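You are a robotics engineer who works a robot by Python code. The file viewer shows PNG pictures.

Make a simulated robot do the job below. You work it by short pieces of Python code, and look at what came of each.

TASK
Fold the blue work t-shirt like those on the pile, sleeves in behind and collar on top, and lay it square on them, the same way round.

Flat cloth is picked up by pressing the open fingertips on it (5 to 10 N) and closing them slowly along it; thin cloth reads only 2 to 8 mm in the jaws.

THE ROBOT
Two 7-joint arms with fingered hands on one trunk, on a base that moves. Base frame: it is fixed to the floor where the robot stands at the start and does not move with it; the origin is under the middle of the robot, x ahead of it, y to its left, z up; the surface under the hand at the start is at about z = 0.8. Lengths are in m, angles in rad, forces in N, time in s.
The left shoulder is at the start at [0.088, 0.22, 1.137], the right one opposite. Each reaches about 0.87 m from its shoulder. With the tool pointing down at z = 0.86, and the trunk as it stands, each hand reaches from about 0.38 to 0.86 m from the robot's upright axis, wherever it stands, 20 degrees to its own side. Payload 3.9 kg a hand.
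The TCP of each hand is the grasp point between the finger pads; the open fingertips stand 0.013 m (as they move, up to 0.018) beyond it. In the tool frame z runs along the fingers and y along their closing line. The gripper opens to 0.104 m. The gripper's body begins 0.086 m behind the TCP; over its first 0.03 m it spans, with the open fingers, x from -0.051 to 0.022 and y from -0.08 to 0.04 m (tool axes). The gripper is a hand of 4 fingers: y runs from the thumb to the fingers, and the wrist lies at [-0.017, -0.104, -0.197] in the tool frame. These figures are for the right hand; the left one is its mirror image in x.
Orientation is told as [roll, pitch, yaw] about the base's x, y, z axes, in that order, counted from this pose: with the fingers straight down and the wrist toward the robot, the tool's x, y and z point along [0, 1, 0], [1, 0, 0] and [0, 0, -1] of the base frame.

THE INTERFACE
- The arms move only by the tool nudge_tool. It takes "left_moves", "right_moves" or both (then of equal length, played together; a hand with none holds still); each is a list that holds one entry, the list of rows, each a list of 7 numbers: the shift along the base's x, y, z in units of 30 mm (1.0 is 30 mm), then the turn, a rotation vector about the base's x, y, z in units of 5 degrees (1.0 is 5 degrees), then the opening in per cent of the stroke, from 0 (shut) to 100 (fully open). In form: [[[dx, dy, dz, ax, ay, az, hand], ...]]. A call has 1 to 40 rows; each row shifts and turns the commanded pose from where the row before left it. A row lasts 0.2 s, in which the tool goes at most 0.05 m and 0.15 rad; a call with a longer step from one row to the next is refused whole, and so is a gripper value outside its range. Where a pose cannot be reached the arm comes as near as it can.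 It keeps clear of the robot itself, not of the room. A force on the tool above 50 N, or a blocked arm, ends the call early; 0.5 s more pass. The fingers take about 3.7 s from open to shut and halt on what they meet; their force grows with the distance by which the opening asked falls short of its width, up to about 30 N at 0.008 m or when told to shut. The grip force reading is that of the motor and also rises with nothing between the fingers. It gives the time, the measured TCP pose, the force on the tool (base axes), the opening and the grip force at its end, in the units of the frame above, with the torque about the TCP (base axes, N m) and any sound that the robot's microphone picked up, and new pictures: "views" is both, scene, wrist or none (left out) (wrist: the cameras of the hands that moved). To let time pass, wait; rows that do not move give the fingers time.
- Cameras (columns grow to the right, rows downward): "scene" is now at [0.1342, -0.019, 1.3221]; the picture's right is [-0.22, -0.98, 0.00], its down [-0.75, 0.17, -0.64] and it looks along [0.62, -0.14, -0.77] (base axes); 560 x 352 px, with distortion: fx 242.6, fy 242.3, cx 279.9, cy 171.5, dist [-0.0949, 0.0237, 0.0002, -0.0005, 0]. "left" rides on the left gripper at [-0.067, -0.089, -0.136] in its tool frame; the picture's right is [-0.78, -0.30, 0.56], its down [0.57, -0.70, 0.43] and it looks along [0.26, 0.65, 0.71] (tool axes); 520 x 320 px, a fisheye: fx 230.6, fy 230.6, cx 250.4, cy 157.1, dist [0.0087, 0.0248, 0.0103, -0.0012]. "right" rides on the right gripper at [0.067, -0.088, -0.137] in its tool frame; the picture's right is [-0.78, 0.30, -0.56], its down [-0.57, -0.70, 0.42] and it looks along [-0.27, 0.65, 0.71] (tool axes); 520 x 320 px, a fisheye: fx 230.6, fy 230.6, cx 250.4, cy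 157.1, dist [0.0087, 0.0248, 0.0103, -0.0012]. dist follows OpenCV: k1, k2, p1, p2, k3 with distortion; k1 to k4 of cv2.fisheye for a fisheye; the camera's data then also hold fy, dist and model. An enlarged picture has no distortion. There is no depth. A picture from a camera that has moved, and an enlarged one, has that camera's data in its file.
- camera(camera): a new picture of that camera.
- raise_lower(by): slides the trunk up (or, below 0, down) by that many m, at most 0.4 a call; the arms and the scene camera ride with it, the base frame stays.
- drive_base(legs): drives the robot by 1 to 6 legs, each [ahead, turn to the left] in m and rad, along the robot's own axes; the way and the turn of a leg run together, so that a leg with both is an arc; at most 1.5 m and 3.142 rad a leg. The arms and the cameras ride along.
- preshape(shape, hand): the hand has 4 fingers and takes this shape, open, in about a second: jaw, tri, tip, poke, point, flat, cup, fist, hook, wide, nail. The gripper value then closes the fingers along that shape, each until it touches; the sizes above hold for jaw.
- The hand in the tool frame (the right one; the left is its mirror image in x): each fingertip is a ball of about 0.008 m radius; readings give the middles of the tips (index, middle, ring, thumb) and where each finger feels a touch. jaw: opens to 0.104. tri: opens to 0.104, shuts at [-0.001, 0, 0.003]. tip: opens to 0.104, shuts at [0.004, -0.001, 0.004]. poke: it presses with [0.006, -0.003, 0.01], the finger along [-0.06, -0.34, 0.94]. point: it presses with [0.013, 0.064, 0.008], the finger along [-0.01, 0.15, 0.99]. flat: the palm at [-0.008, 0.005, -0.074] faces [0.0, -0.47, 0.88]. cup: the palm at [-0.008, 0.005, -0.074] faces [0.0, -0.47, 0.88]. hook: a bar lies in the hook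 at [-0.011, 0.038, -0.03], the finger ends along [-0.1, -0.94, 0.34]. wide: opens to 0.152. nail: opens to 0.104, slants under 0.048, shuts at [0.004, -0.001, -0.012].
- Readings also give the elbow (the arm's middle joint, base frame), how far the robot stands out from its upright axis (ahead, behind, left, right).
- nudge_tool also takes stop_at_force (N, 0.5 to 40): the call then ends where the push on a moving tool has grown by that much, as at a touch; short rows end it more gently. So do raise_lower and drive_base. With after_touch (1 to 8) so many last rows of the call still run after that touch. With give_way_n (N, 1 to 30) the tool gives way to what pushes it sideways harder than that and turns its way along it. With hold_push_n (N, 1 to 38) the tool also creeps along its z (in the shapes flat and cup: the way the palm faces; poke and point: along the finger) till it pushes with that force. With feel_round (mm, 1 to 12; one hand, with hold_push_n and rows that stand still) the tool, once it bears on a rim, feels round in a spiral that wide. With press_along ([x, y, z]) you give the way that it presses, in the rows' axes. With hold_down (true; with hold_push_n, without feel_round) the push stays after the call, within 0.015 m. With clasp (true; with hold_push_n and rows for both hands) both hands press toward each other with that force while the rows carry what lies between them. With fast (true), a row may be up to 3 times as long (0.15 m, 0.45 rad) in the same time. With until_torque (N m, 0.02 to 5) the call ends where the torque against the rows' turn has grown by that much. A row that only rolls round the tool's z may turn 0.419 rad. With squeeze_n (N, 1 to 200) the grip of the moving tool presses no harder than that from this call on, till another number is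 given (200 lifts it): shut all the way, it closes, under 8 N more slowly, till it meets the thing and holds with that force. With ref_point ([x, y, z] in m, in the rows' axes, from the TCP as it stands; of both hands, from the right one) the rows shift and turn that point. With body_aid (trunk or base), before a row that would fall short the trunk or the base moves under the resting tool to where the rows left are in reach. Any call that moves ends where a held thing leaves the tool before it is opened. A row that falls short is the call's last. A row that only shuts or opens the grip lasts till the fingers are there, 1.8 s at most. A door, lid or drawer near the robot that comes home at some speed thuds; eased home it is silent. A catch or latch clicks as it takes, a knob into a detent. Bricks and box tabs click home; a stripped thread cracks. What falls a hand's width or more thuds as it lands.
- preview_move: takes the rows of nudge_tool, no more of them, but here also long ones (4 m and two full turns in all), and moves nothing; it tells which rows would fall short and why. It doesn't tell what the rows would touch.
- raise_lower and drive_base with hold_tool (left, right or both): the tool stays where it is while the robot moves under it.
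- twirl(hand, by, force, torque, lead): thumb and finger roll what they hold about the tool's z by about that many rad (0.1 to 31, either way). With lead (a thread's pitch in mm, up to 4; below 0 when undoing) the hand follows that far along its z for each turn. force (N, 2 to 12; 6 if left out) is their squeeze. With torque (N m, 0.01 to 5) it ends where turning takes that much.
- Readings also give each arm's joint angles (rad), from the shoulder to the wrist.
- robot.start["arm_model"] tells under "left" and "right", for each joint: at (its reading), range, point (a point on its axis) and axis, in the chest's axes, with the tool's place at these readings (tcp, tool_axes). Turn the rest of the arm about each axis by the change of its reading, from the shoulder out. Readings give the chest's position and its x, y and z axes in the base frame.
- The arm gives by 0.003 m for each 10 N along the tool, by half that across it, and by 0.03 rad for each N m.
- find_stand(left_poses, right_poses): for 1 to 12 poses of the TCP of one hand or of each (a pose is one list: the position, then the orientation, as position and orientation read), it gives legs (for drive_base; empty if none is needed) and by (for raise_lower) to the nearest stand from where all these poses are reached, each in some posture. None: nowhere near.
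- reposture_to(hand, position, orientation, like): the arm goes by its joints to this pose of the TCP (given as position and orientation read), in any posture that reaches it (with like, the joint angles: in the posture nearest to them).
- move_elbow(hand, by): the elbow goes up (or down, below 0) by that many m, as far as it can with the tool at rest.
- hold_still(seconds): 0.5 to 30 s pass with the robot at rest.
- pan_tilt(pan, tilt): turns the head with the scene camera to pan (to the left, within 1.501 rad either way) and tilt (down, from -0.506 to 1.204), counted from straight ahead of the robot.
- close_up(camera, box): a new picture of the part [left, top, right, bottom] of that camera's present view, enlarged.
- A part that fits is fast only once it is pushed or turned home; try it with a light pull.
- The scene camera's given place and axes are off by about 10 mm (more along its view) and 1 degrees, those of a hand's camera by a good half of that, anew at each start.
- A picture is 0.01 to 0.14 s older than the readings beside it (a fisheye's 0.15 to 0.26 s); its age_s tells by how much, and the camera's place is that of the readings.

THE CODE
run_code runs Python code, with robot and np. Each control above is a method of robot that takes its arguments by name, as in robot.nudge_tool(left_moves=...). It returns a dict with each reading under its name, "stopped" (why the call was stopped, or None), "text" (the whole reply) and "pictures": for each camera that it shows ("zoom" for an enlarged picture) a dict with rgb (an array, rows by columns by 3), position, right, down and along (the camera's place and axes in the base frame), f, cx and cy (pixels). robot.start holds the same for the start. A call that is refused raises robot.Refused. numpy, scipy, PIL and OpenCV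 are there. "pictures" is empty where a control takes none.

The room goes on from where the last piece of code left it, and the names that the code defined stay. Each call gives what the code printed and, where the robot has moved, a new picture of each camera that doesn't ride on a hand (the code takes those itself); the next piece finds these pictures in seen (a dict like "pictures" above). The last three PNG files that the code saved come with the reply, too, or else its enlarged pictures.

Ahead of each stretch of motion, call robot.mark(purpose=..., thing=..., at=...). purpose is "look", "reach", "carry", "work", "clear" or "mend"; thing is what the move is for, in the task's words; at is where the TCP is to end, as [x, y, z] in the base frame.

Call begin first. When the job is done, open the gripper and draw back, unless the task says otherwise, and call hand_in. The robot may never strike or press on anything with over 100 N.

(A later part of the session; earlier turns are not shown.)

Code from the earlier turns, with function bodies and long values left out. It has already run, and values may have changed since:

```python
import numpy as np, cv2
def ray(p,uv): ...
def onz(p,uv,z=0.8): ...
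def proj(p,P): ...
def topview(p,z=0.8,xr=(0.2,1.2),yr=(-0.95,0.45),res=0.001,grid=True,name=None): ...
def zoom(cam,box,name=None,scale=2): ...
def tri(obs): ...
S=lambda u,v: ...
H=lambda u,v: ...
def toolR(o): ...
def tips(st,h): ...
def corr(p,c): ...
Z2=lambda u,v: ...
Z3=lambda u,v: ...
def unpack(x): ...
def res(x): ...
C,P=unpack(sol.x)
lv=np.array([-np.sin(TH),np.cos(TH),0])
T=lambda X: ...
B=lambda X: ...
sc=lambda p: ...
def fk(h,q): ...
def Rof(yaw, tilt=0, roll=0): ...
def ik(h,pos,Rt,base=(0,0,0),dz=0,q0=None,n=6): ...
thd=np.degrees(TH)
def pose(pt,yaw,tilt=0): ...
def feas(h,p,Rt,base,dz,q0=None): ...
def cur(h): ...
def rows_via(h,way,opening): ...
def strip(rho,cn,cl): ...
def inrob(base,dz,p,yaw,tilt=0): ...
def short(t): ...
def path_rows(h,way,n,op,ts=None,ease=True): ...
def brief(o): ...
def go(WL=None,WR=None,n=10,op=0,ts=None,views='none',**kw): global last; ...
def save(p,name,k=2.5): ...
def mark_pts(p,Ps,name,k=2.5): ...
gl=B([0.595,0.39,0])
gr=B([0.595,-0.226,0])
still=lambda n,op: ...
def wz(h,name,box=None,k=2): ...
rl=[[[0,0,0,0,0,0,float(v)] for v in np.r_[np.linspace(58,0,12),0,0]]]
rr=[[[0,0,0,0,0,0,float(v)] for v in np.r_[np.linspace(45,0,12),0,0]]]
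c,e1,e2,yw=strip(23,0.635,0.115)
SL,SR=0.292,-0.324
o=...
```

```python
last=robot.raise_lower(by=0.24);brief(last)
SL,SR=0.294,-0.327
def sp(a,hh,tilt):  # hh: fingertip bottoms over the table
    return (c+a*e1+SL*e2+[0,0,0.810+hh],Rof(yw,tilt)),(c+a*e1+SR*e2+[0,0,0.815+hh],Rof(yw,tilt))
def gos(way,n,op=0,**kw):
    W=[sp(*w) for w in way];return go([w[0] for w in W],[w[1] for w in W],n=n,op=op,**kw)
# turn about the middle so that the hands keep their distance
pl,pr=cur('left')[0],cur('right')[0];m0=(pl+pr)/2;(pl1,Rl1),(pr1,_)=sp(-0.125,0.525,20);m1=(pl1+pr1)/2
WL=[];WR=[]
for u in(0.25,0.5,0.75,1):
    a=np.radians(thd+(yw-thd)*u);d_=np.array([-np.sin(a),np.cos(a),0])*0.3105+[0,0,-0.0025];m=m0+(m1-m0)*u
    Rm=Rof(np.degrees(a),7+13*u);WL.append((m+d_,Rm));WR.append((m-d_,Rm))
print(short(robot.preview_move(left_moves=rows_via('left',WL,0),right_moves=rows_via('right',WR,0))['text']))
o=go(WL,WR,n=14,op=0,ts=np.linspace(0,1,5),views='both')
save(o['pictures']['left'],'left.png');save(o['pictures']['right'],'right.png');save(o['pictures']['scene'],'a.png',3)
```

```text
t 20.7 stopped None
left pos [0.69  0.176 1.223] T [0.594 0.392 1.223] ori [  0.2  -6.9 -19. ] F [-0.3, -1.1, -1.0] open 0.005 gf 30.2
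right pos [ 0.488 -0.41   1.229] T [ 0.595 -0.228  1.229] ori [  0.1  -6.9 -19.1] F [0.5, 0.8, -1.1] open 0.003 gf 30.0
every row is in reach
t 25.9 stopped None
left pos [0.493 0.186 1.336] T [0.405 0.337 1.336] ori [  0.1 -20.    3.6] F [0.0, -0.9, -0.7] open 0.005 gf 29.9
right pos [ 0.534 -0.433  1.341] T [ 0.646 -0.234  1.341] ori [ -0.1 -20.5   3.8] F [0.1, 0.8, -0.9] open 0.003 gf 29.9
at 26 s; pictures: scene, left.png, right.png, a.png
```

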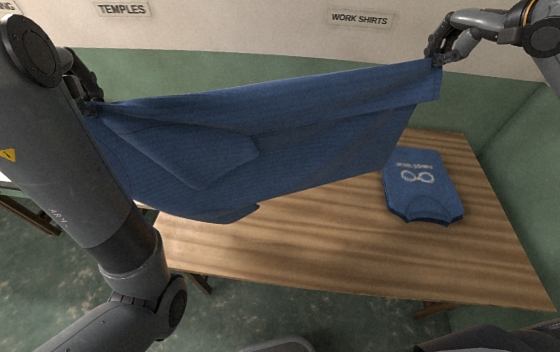

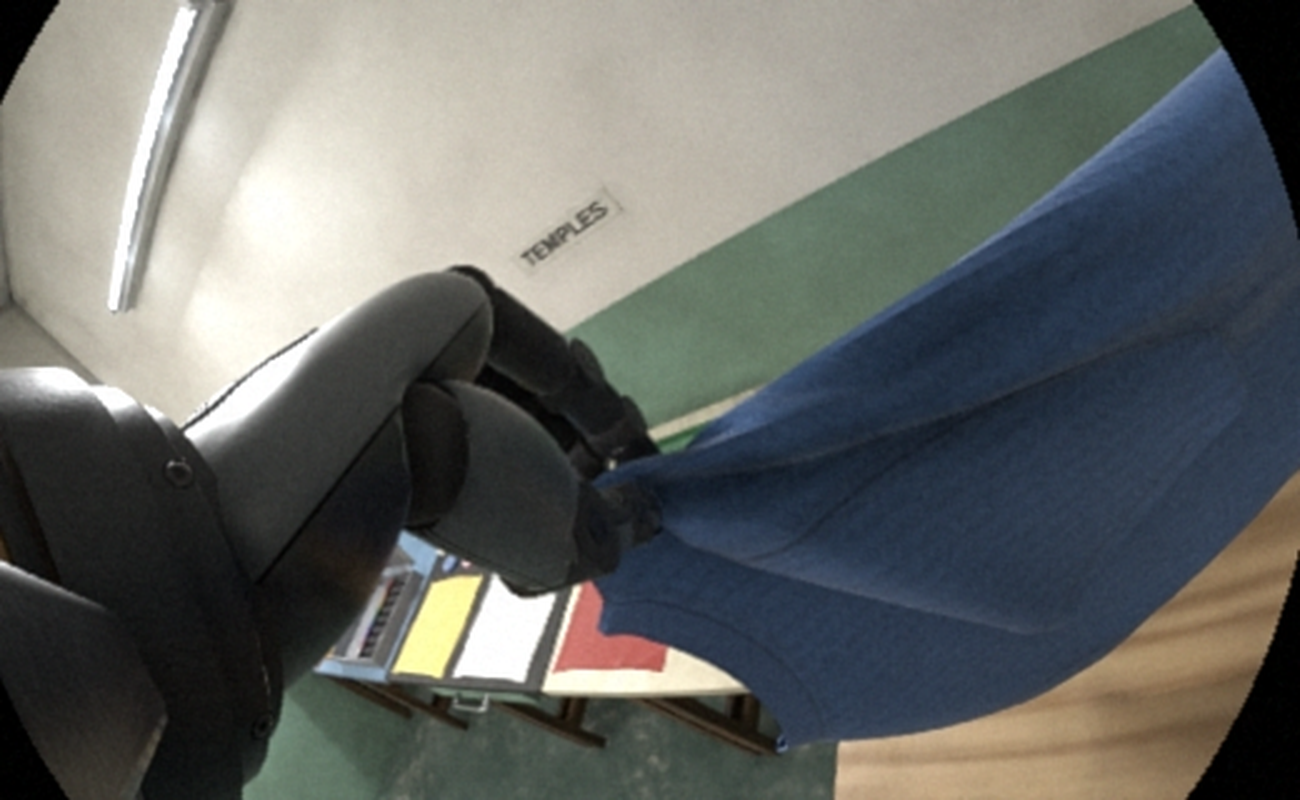

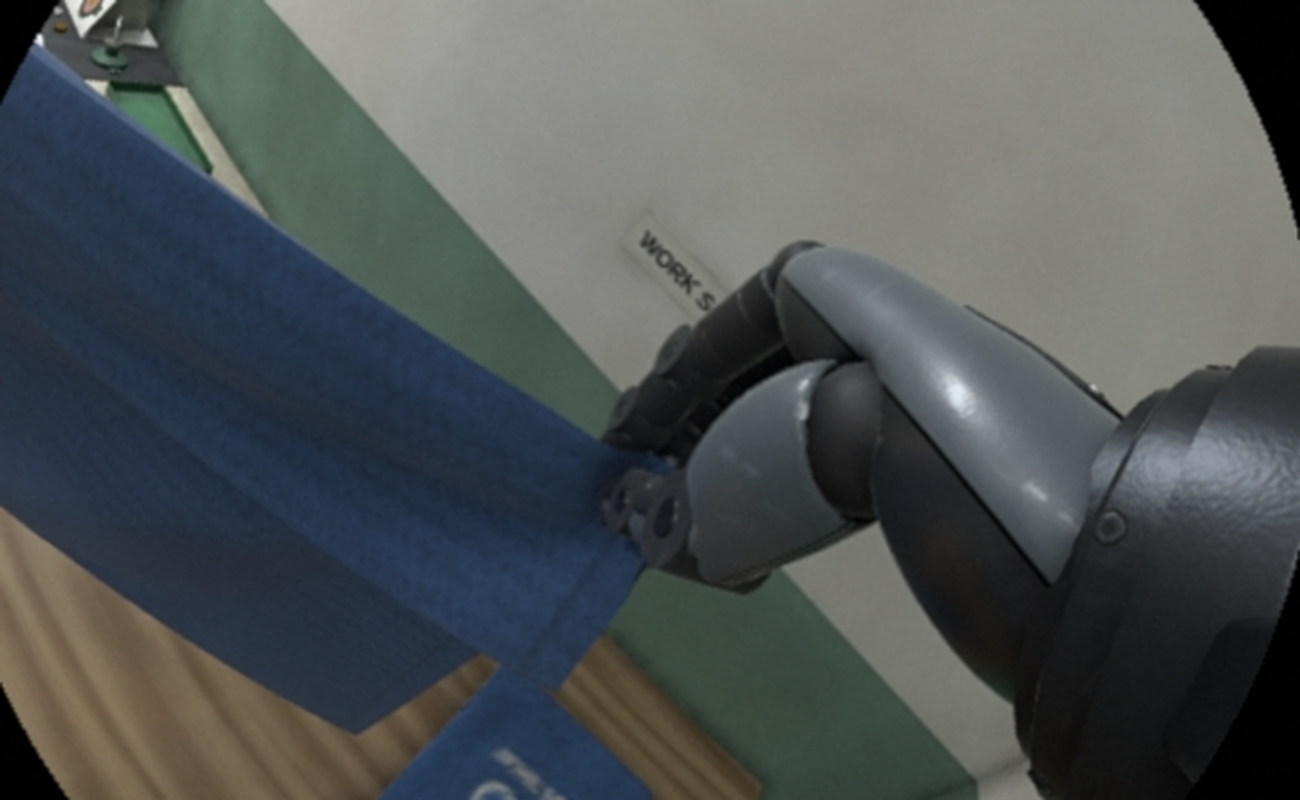

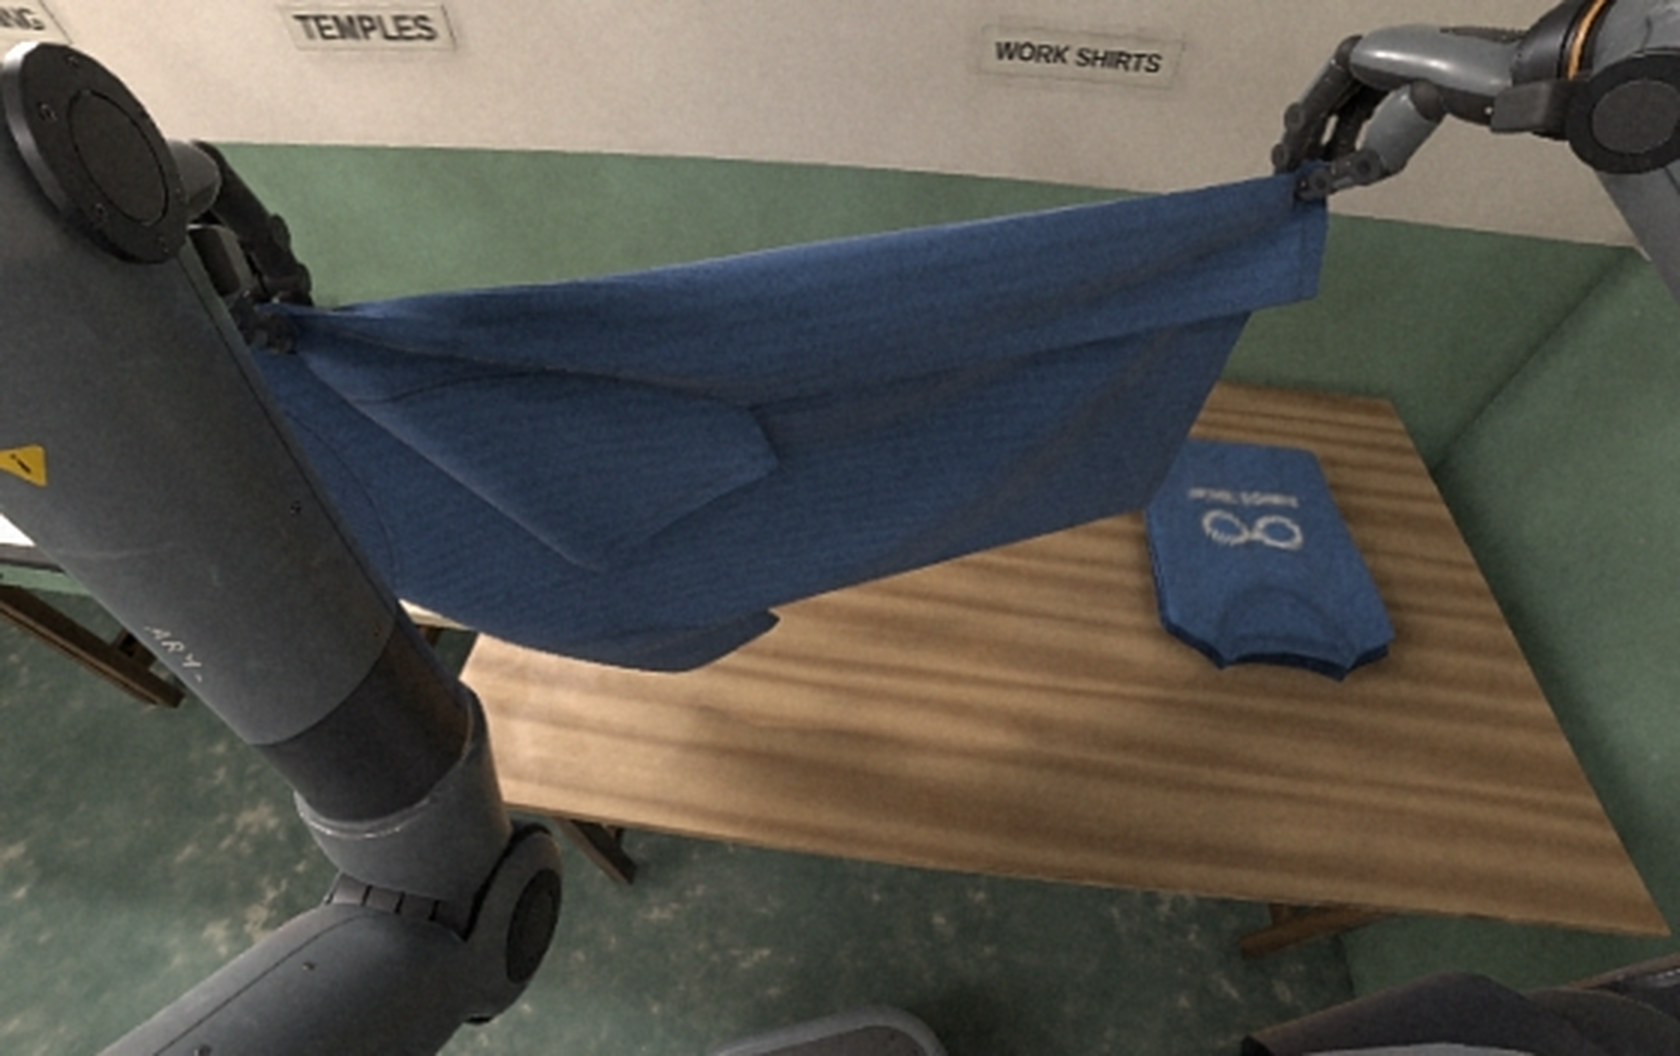

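```python
def ST(X): 
    X=np.array(X,float).reshape(-1,3);return np.stack([(X-c)@e1,(X-c)@e2,X[:,2]],1)
def ona(p,uv,a):
    d=ray(p,uv);t=(a-(p['position']-c)@e1)/(d@e1);return ST(p['position']+d*t[:,None])
ps=sc(o['pictures']['scene']);pr_=corr(o['pictures']['right'],C['r']);pl_=corr(o['pictures']['left'],C['l'])
for k,uv in(('far cuff up',(690,670)),('far cuff low',(779,620)),('far armpit',(771,609)),('far hem',(1145,509)),('near hem',(1316,298)),('near cuff up',(600,570)),('near cuff low',(778,464)),('near armpit',(750,407))):
    print(k,ona(ps,S(*uv),-0.12),ST(onz(ps,S(*uv),0.8)))
print(ST(tri([(ps,S(1145,509)),(pr_,H(358,734))])[0]),ST(tri([(ps,S(1316,298)),(pr_,H(557,692))])[0]))
print(ST(tri([(ps,S(600,570)),(pl_,H(1035,632))])[0]),ST(tri([(ps,S(750,407)),(pl_,H(1218,325))])[0]))
z_=zoom('scene',[140,160,320,270],'a.png',3)
```

```text
far cuff up [[-0.12   0.149  0.893]] [[-0.068  0.155  0.8  ]]
far cuff low [[-0.12   0.054  0.948]] [[-0.03   0.041  0.8  ]]
far armpit [[-0.12  0.06  0.97]] [[-0.012  0.047  0.8  ]]
far hem [[-0.12  -0.334  0.992]] [[ 0.006 -0.485  0.8  ]]
near hem [[-0.12  -0.406  1.236]] [[ 0.387 -1.114  0.8  ]]
near cuff up [[-0.12   0.192  1.083]] [[0.102 0.244 0.8  ]]
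near cuff low [[-0.12   0.043  1.163]] [[ 0.222 -0.016  0.8  ]]
near armpit [[-0.12   0.06   1.223]] [[ 0.351 -0.001  0.8  ]]
[[-0.106 -0.352  0.97 ]] [[-0.156 -0.356  1.267]]
[[-0.131  0.193  1.093]] [[-0.133  0.061  1.233]]
at 26 s; pictures: a.png
```

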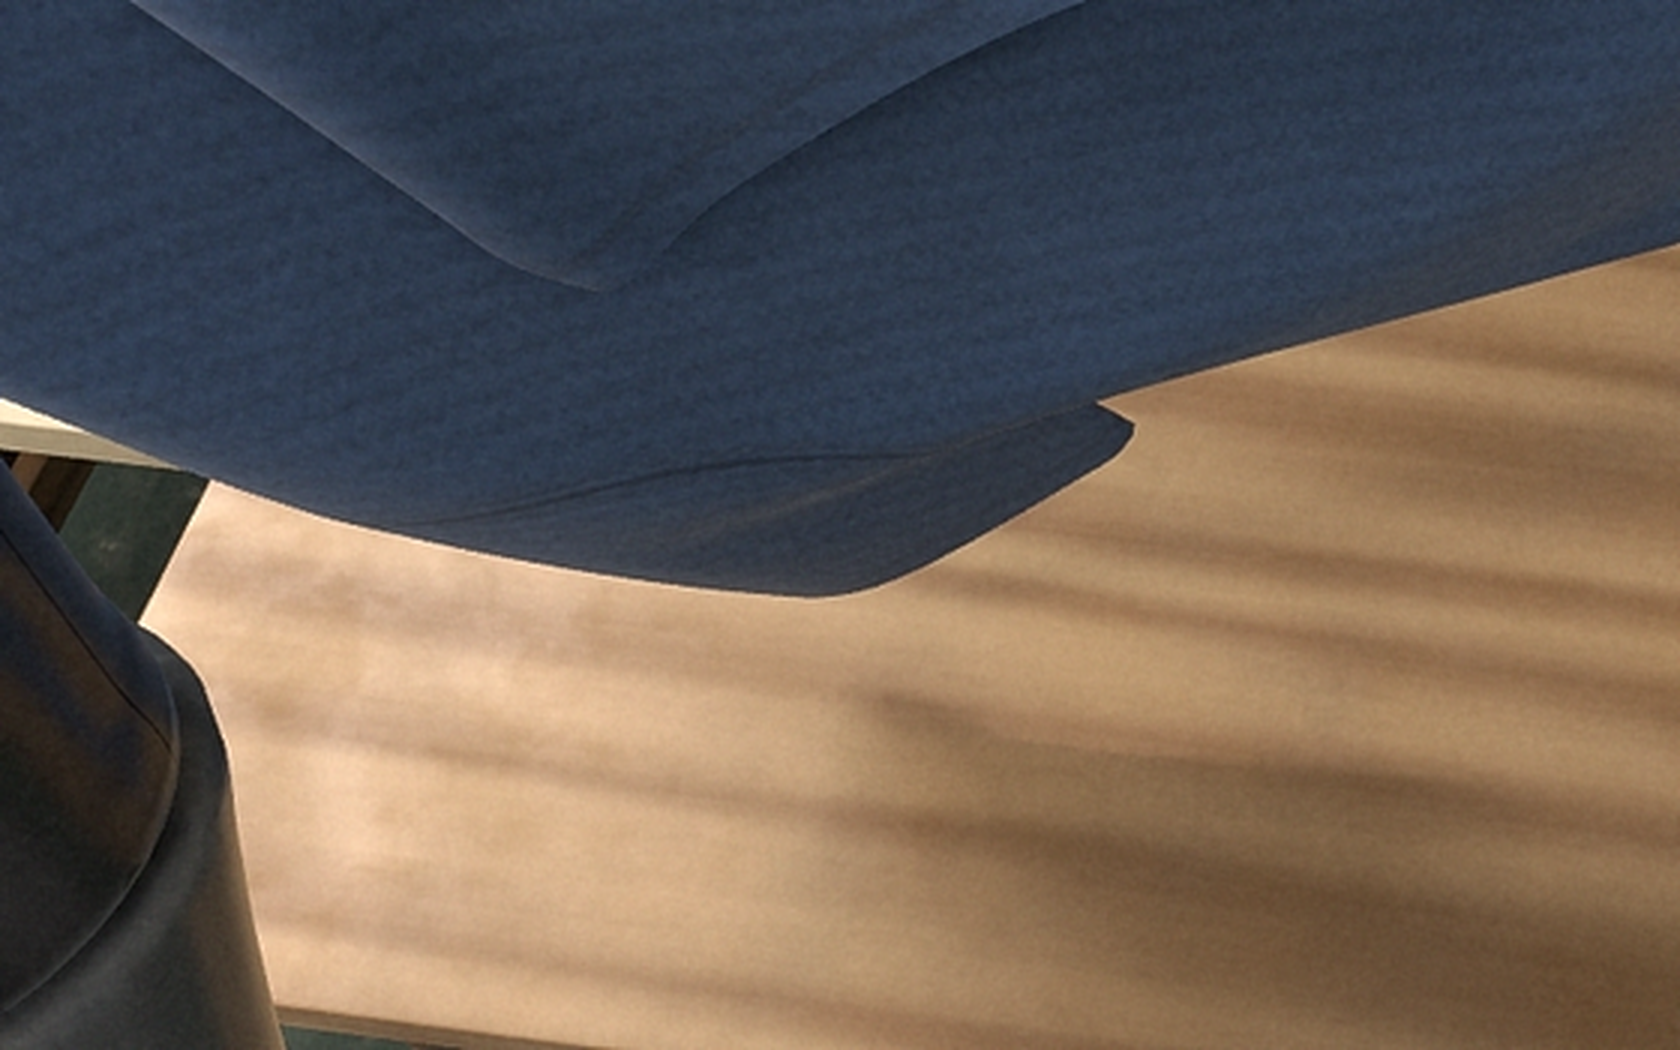

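```python
robot.mark(purpose='work',thing='blue work t-shirt: lay the far sleeve and side down behind',at=[float(v) for v in sp(0.155,0.245,25)[0][0]])
way=[(-0.115,0.482,20),(-0.03,0.45,22),(0.04,0.385,25),(0.10,0.315,27),(0.16,0.24,28)]
W=[sp(*w) for w in way]
print(short(robot.preview_move(left_moves=rows_via('left',[w[0] for w in W],0),right_moves=rows_via('right',[w[1] for w in W],0))['text']))
o=gos(way[:3],n=14,views='scene')
z_=zoom('scene',[110,90,430,290],'a.png',3)
```

```text
every row is in reach
t 29.4 stopped None
left pos [0.657 0.196 1.195] T [0.557 0.4   1.195] ori [ -0.1 -24.9   3.8] F [0.0, -0.5, -0.9] open 0.005 gf 29.7
right pos [ 0.7   -0.423  1.2  ] T [ 0.8  -0.17  1.2 ] ori [  0.1 -24.7   3.9] F [-0.1, 0.7, -0.8] open 0.003 gf 29.7
at 30 s; pictures: scene, a.png
```

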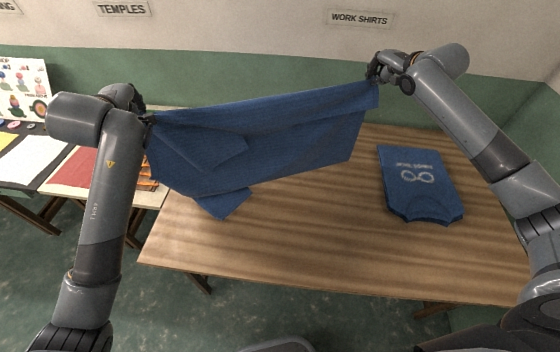

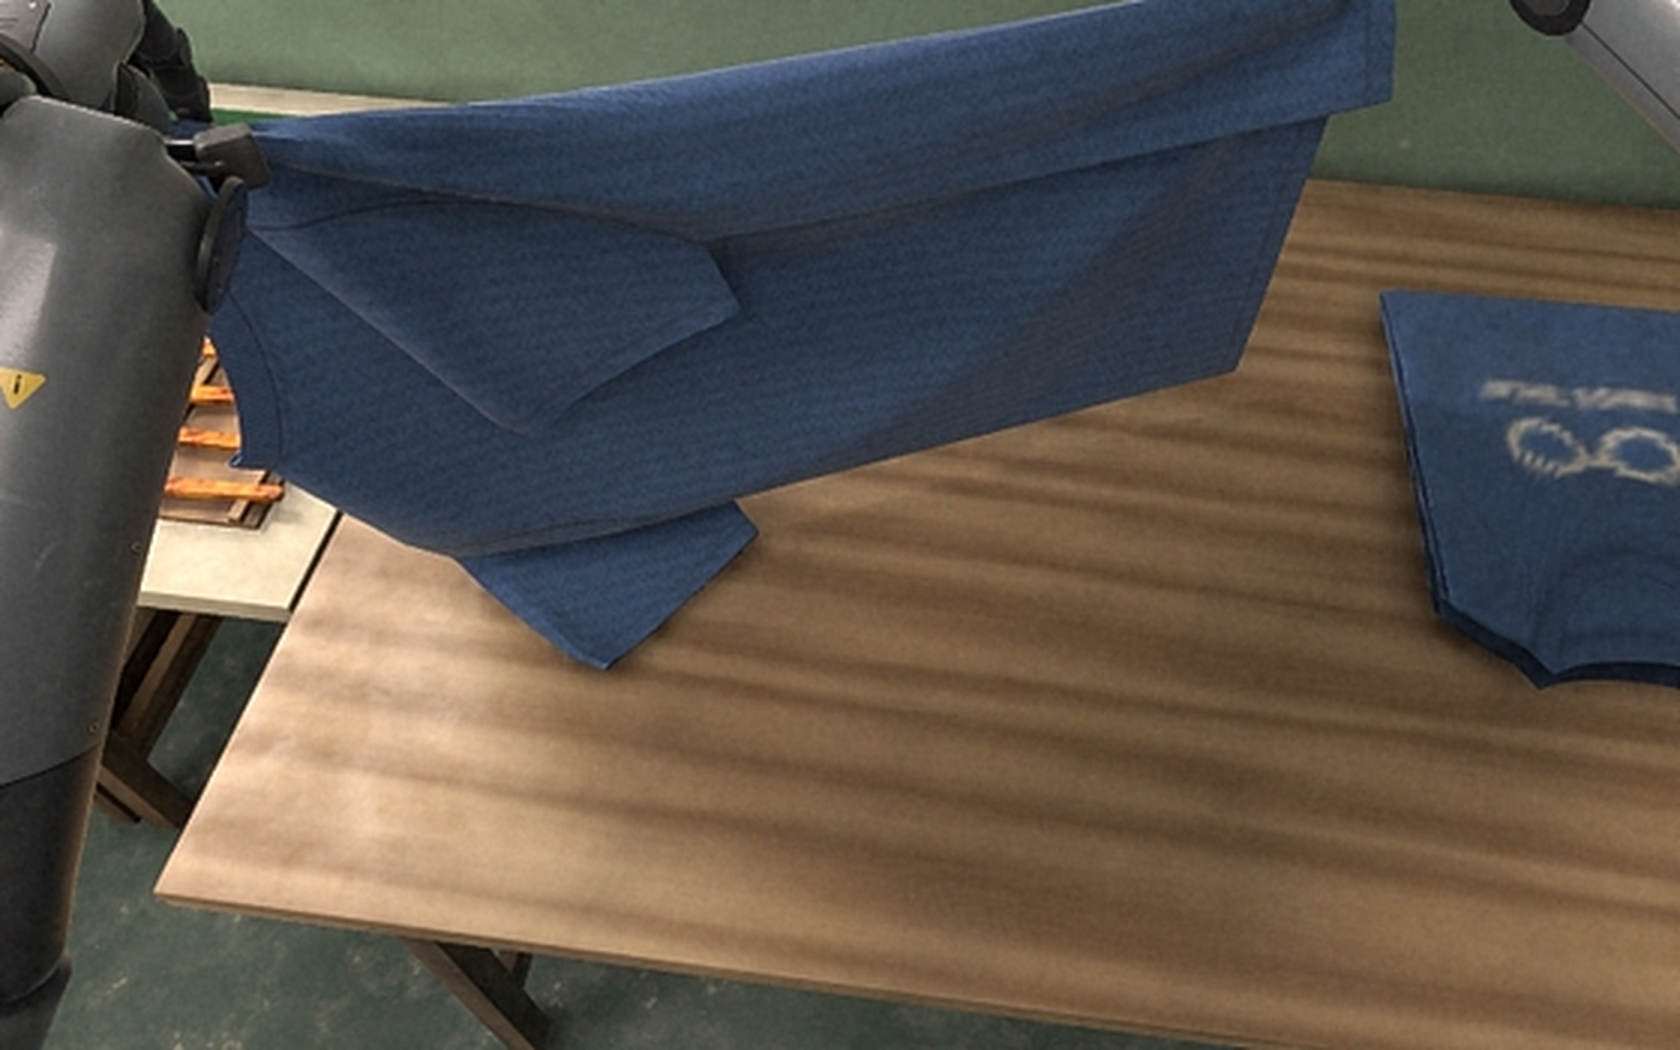

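```python
ps=sc(z_)
for k,uv in(('far cuff up',(606,669)),('far cuff low',(758,535)),('far armpit',(737,502)),('far hem',(1236,372)),('near cuff up',(520,432))):
    print(k,ona(ps,Z3(*uv),0.04),ST(onz(ps,Z3(*uv),0.803)))
for a_,t_ in((0.17,28),(0.19,30),(0.21,32)):
    W=[sp(0.06,0.355,25),sp(a_,0.245,t_)]
    print(a_,short(robot.preview_move(left_moves=rows_via('left',[w[0] for w in W],0),right_moves=rows_via('right',[w[1] for w in W],0))['text']))
pr_=robot.camera(camera='right')['pictures']['right'];save(pr_,'right.png')
```

```text
far cuff up [[0.04  0.193 0.645]] [[-0.052  0.178  0.803]]
far cuff low [[0.04  0.053 0.788]] [[0.029 0.054 0.803]]
far armpit [[0.04  0.065 0.835]] [[0.064 0.063 0.803]]
far hem [[ 0.04  -0.333  0.861]] [[ 0.084 -0.37   0.803]]
near cuff up [[0.04  0.194 0.959]] [[0.178 0.217 0.803]]
0.17 every row is in reach
0.19 right hand would fall short: row 2 (row 2: the arm is stretched; short by 0.004 m and 0.0 rad; the last pose is in reach with the trunk moved by -0.05 m; with body_aid the robot looks for a place from which the rows are in reach)
0.21 right hand would fall short: row 2 (row 2: the arm is stretched; short by 0.022 m and 0.017 rad; the last pose is in reach with the trunk moved by -0.1 m; with body_aid the robot looks for a place from which the rows are in reach)
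at 31 s; pictures: scene, right.png
```

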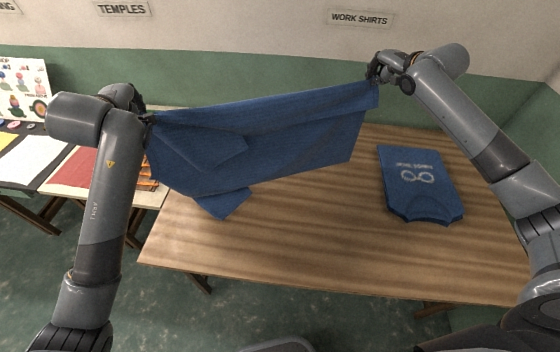

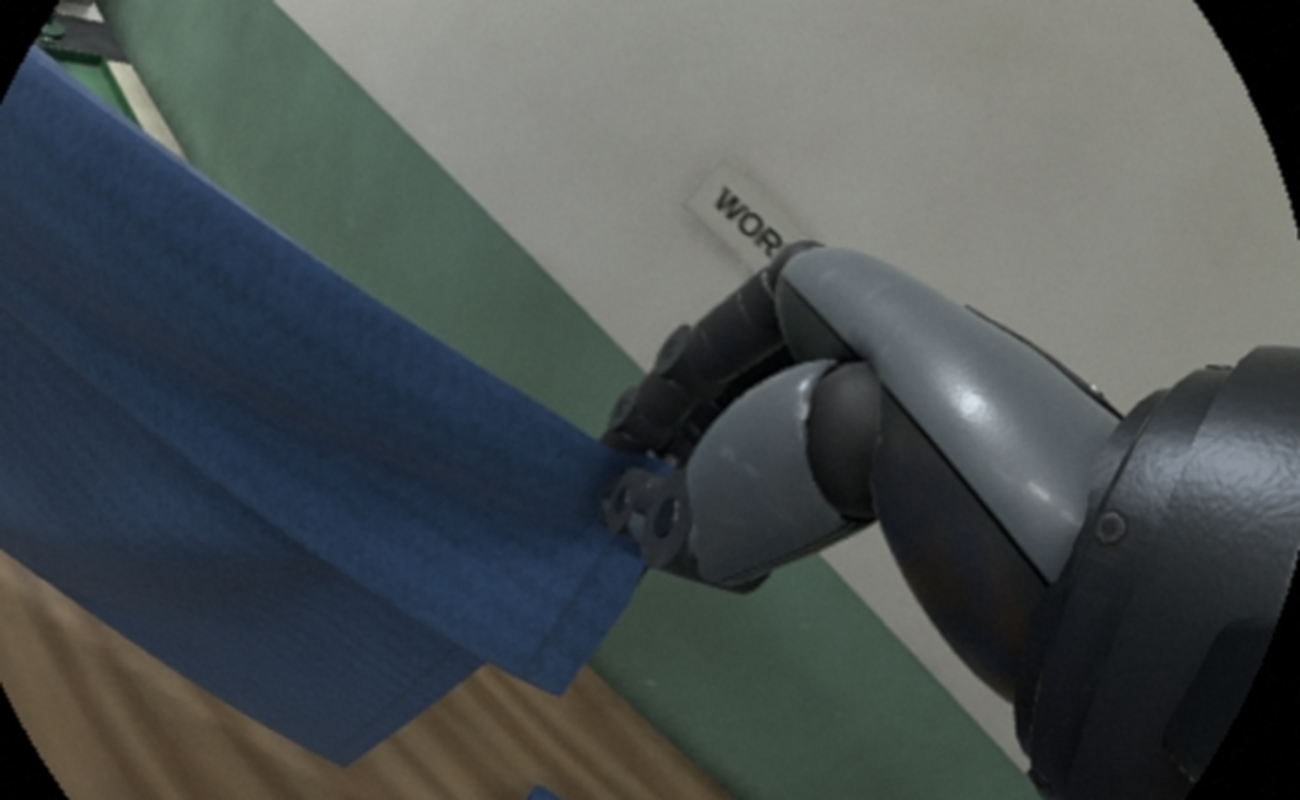

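```python
o=gos([(0.053,0.355,25),(0.112,0.322,27),(0.175,0.252,29)],n=11,views='both')
z_=zoom('scene',[110,80,410,260],'a.png',3);save(o['pictures']['left'],'left.png');save(o['pictures']['right'],'right.png')
```

```text
t 34.2 stopped None
left pos [0.793 0.206 1.062] T [0.681 0.454 1.062] ori [  0.  -29.2   4.1] F [-0.1, -0.8, -0.7] open 0.0046 gf 29.8
right pos [ 0.834 -0.413  1.067] T [ 0.924 -0.117  1.067] ori [  0.1 -29.1   4. ] F [0.1, 0.4, -0.5] open 0.003 gf 30.1
at 34 s; pictures: scene, a.png, left.png, right.png
```

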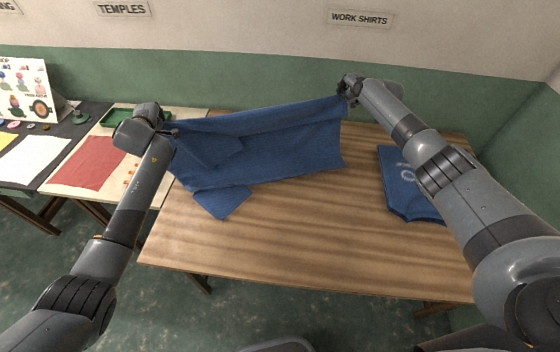

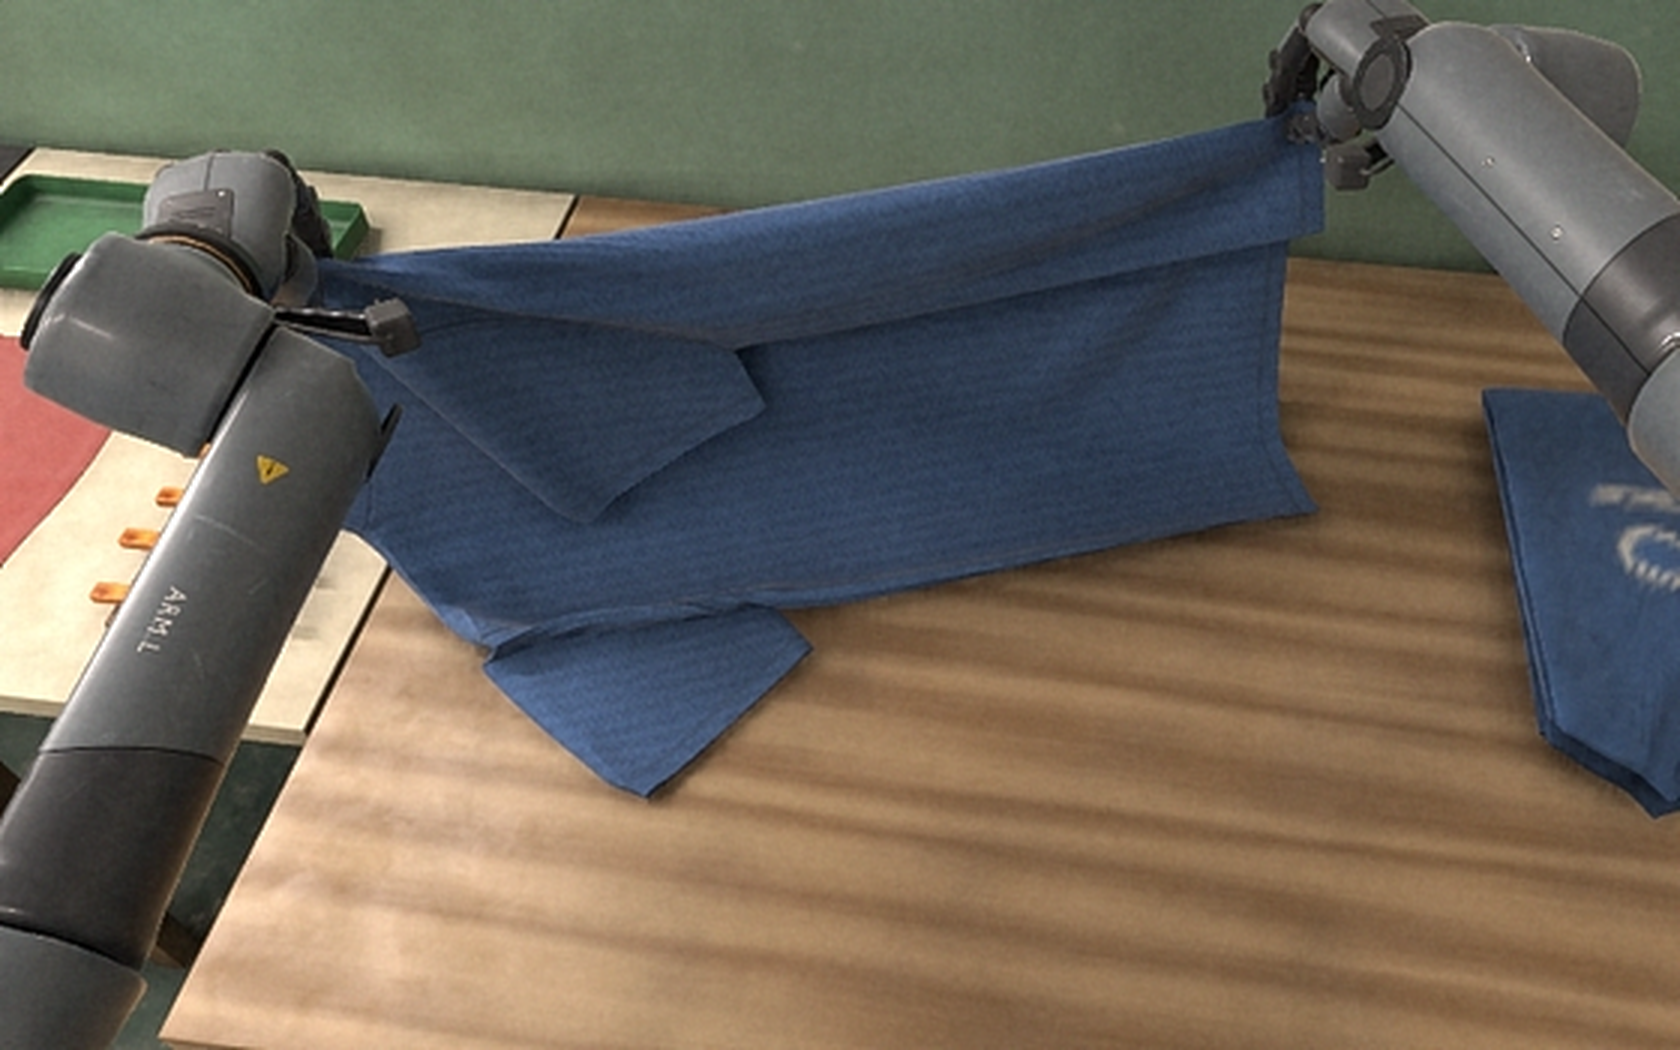

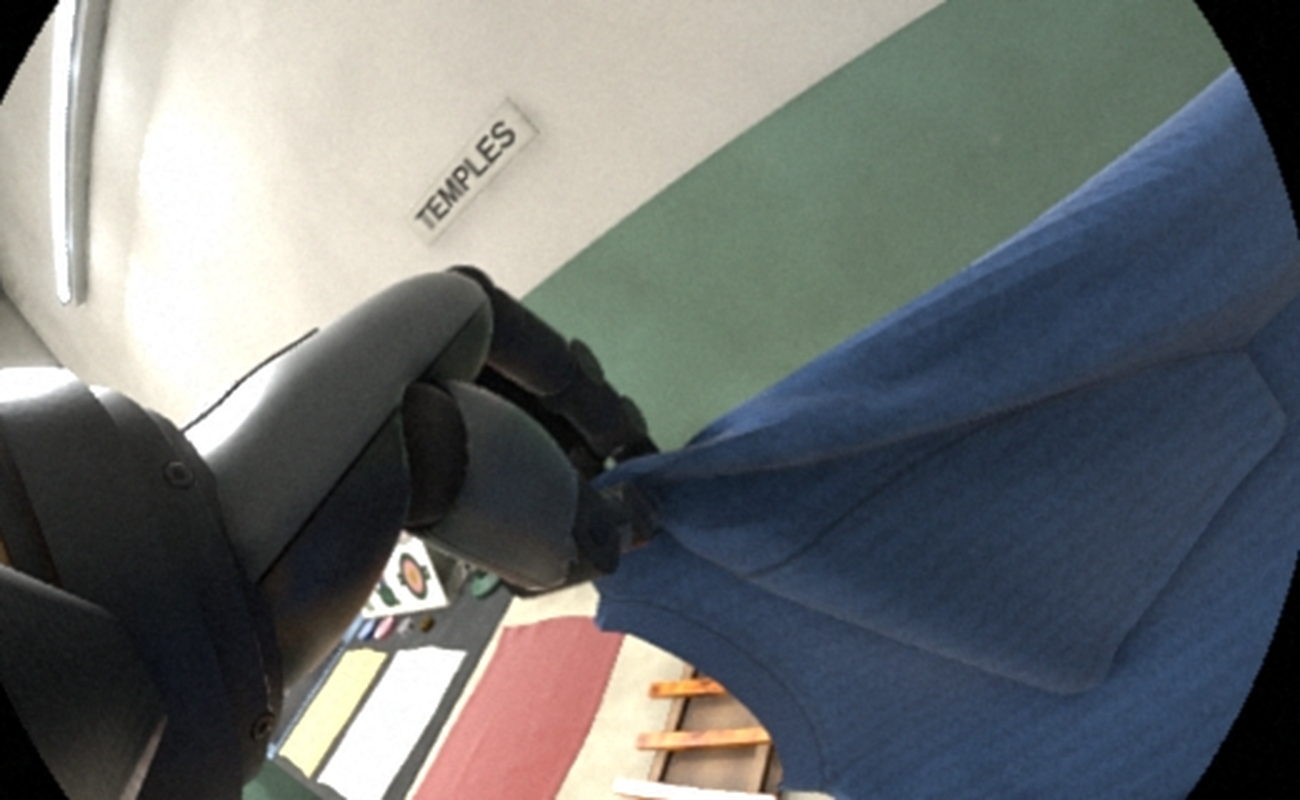

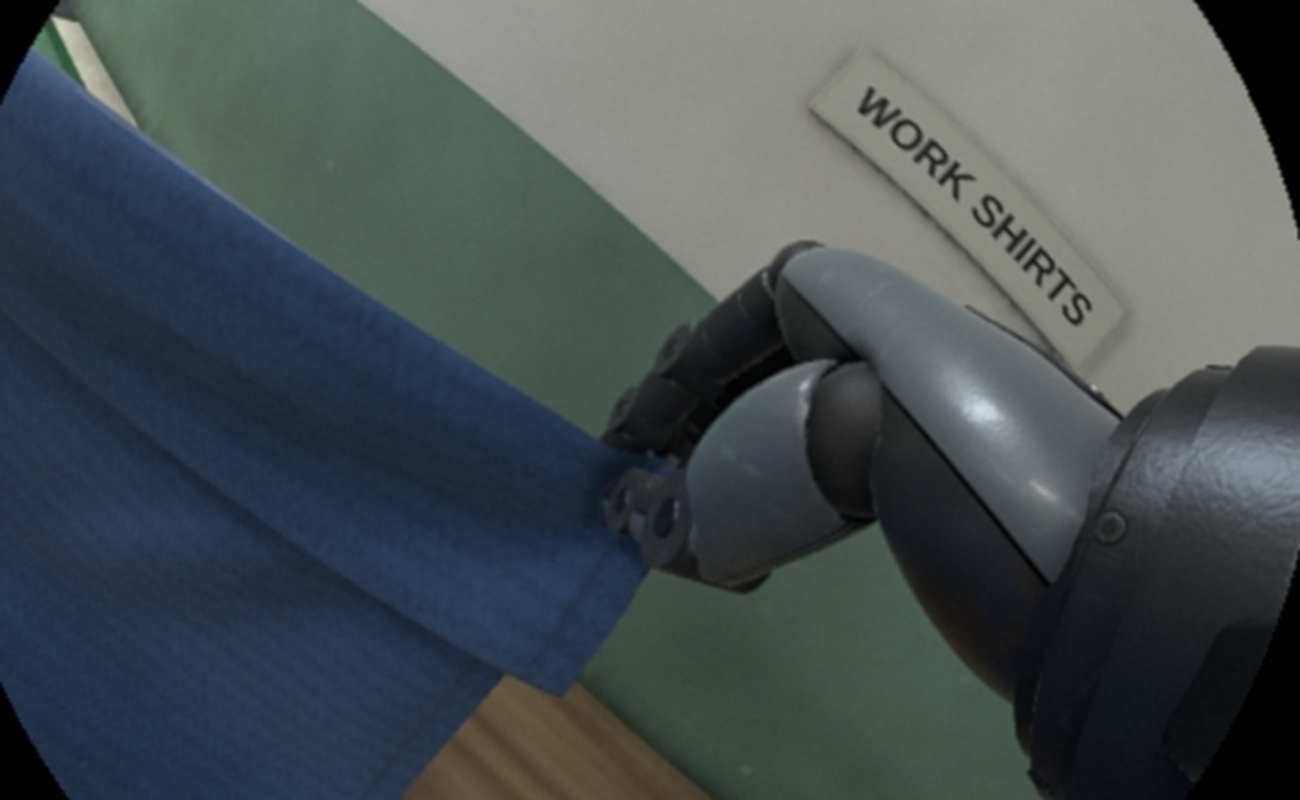

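```python
za=zoom('scene',[175,160,275,222],'a.png',3);zb=zoom('scene',[255,135,355,197],'b.png',3)
topview(sc(z_),z=0.803,xr=(0.5,1.0),yr=(-0.55,0.35),res=0.0006,name='c.png')
ps=sc(z_)
for k,uv in(('far cuff up',(649,798)),('far cuff low',(812,650)),('far armpit',(778,610)),('seam',(900,594)),('seam',(1050,560)),('seam',(1200,528)),('far hem',(1317,512)),('shoulder',(485,662))):
    print(k,ST(onz(ps,Z3(*uv),0.803)))
```

```text
far cuff up [[-0.054  0.177  0.803]]
far cuff low [[0.03  0.053 0.803]]
far armpit [[0.071 0.069 0.803]]
seam [[ 0.061 -0.019  0.803]]
seam [[ 0.062 -0.134  0.803]]
seam [[ 0.061 -0.253  0.803]]
far hem [[ 0.052 -0.346  0.803]]
shoulder [[0.081 0.272 0.803]]
at 35 s; pictures: a.png, b.png, c.png
```

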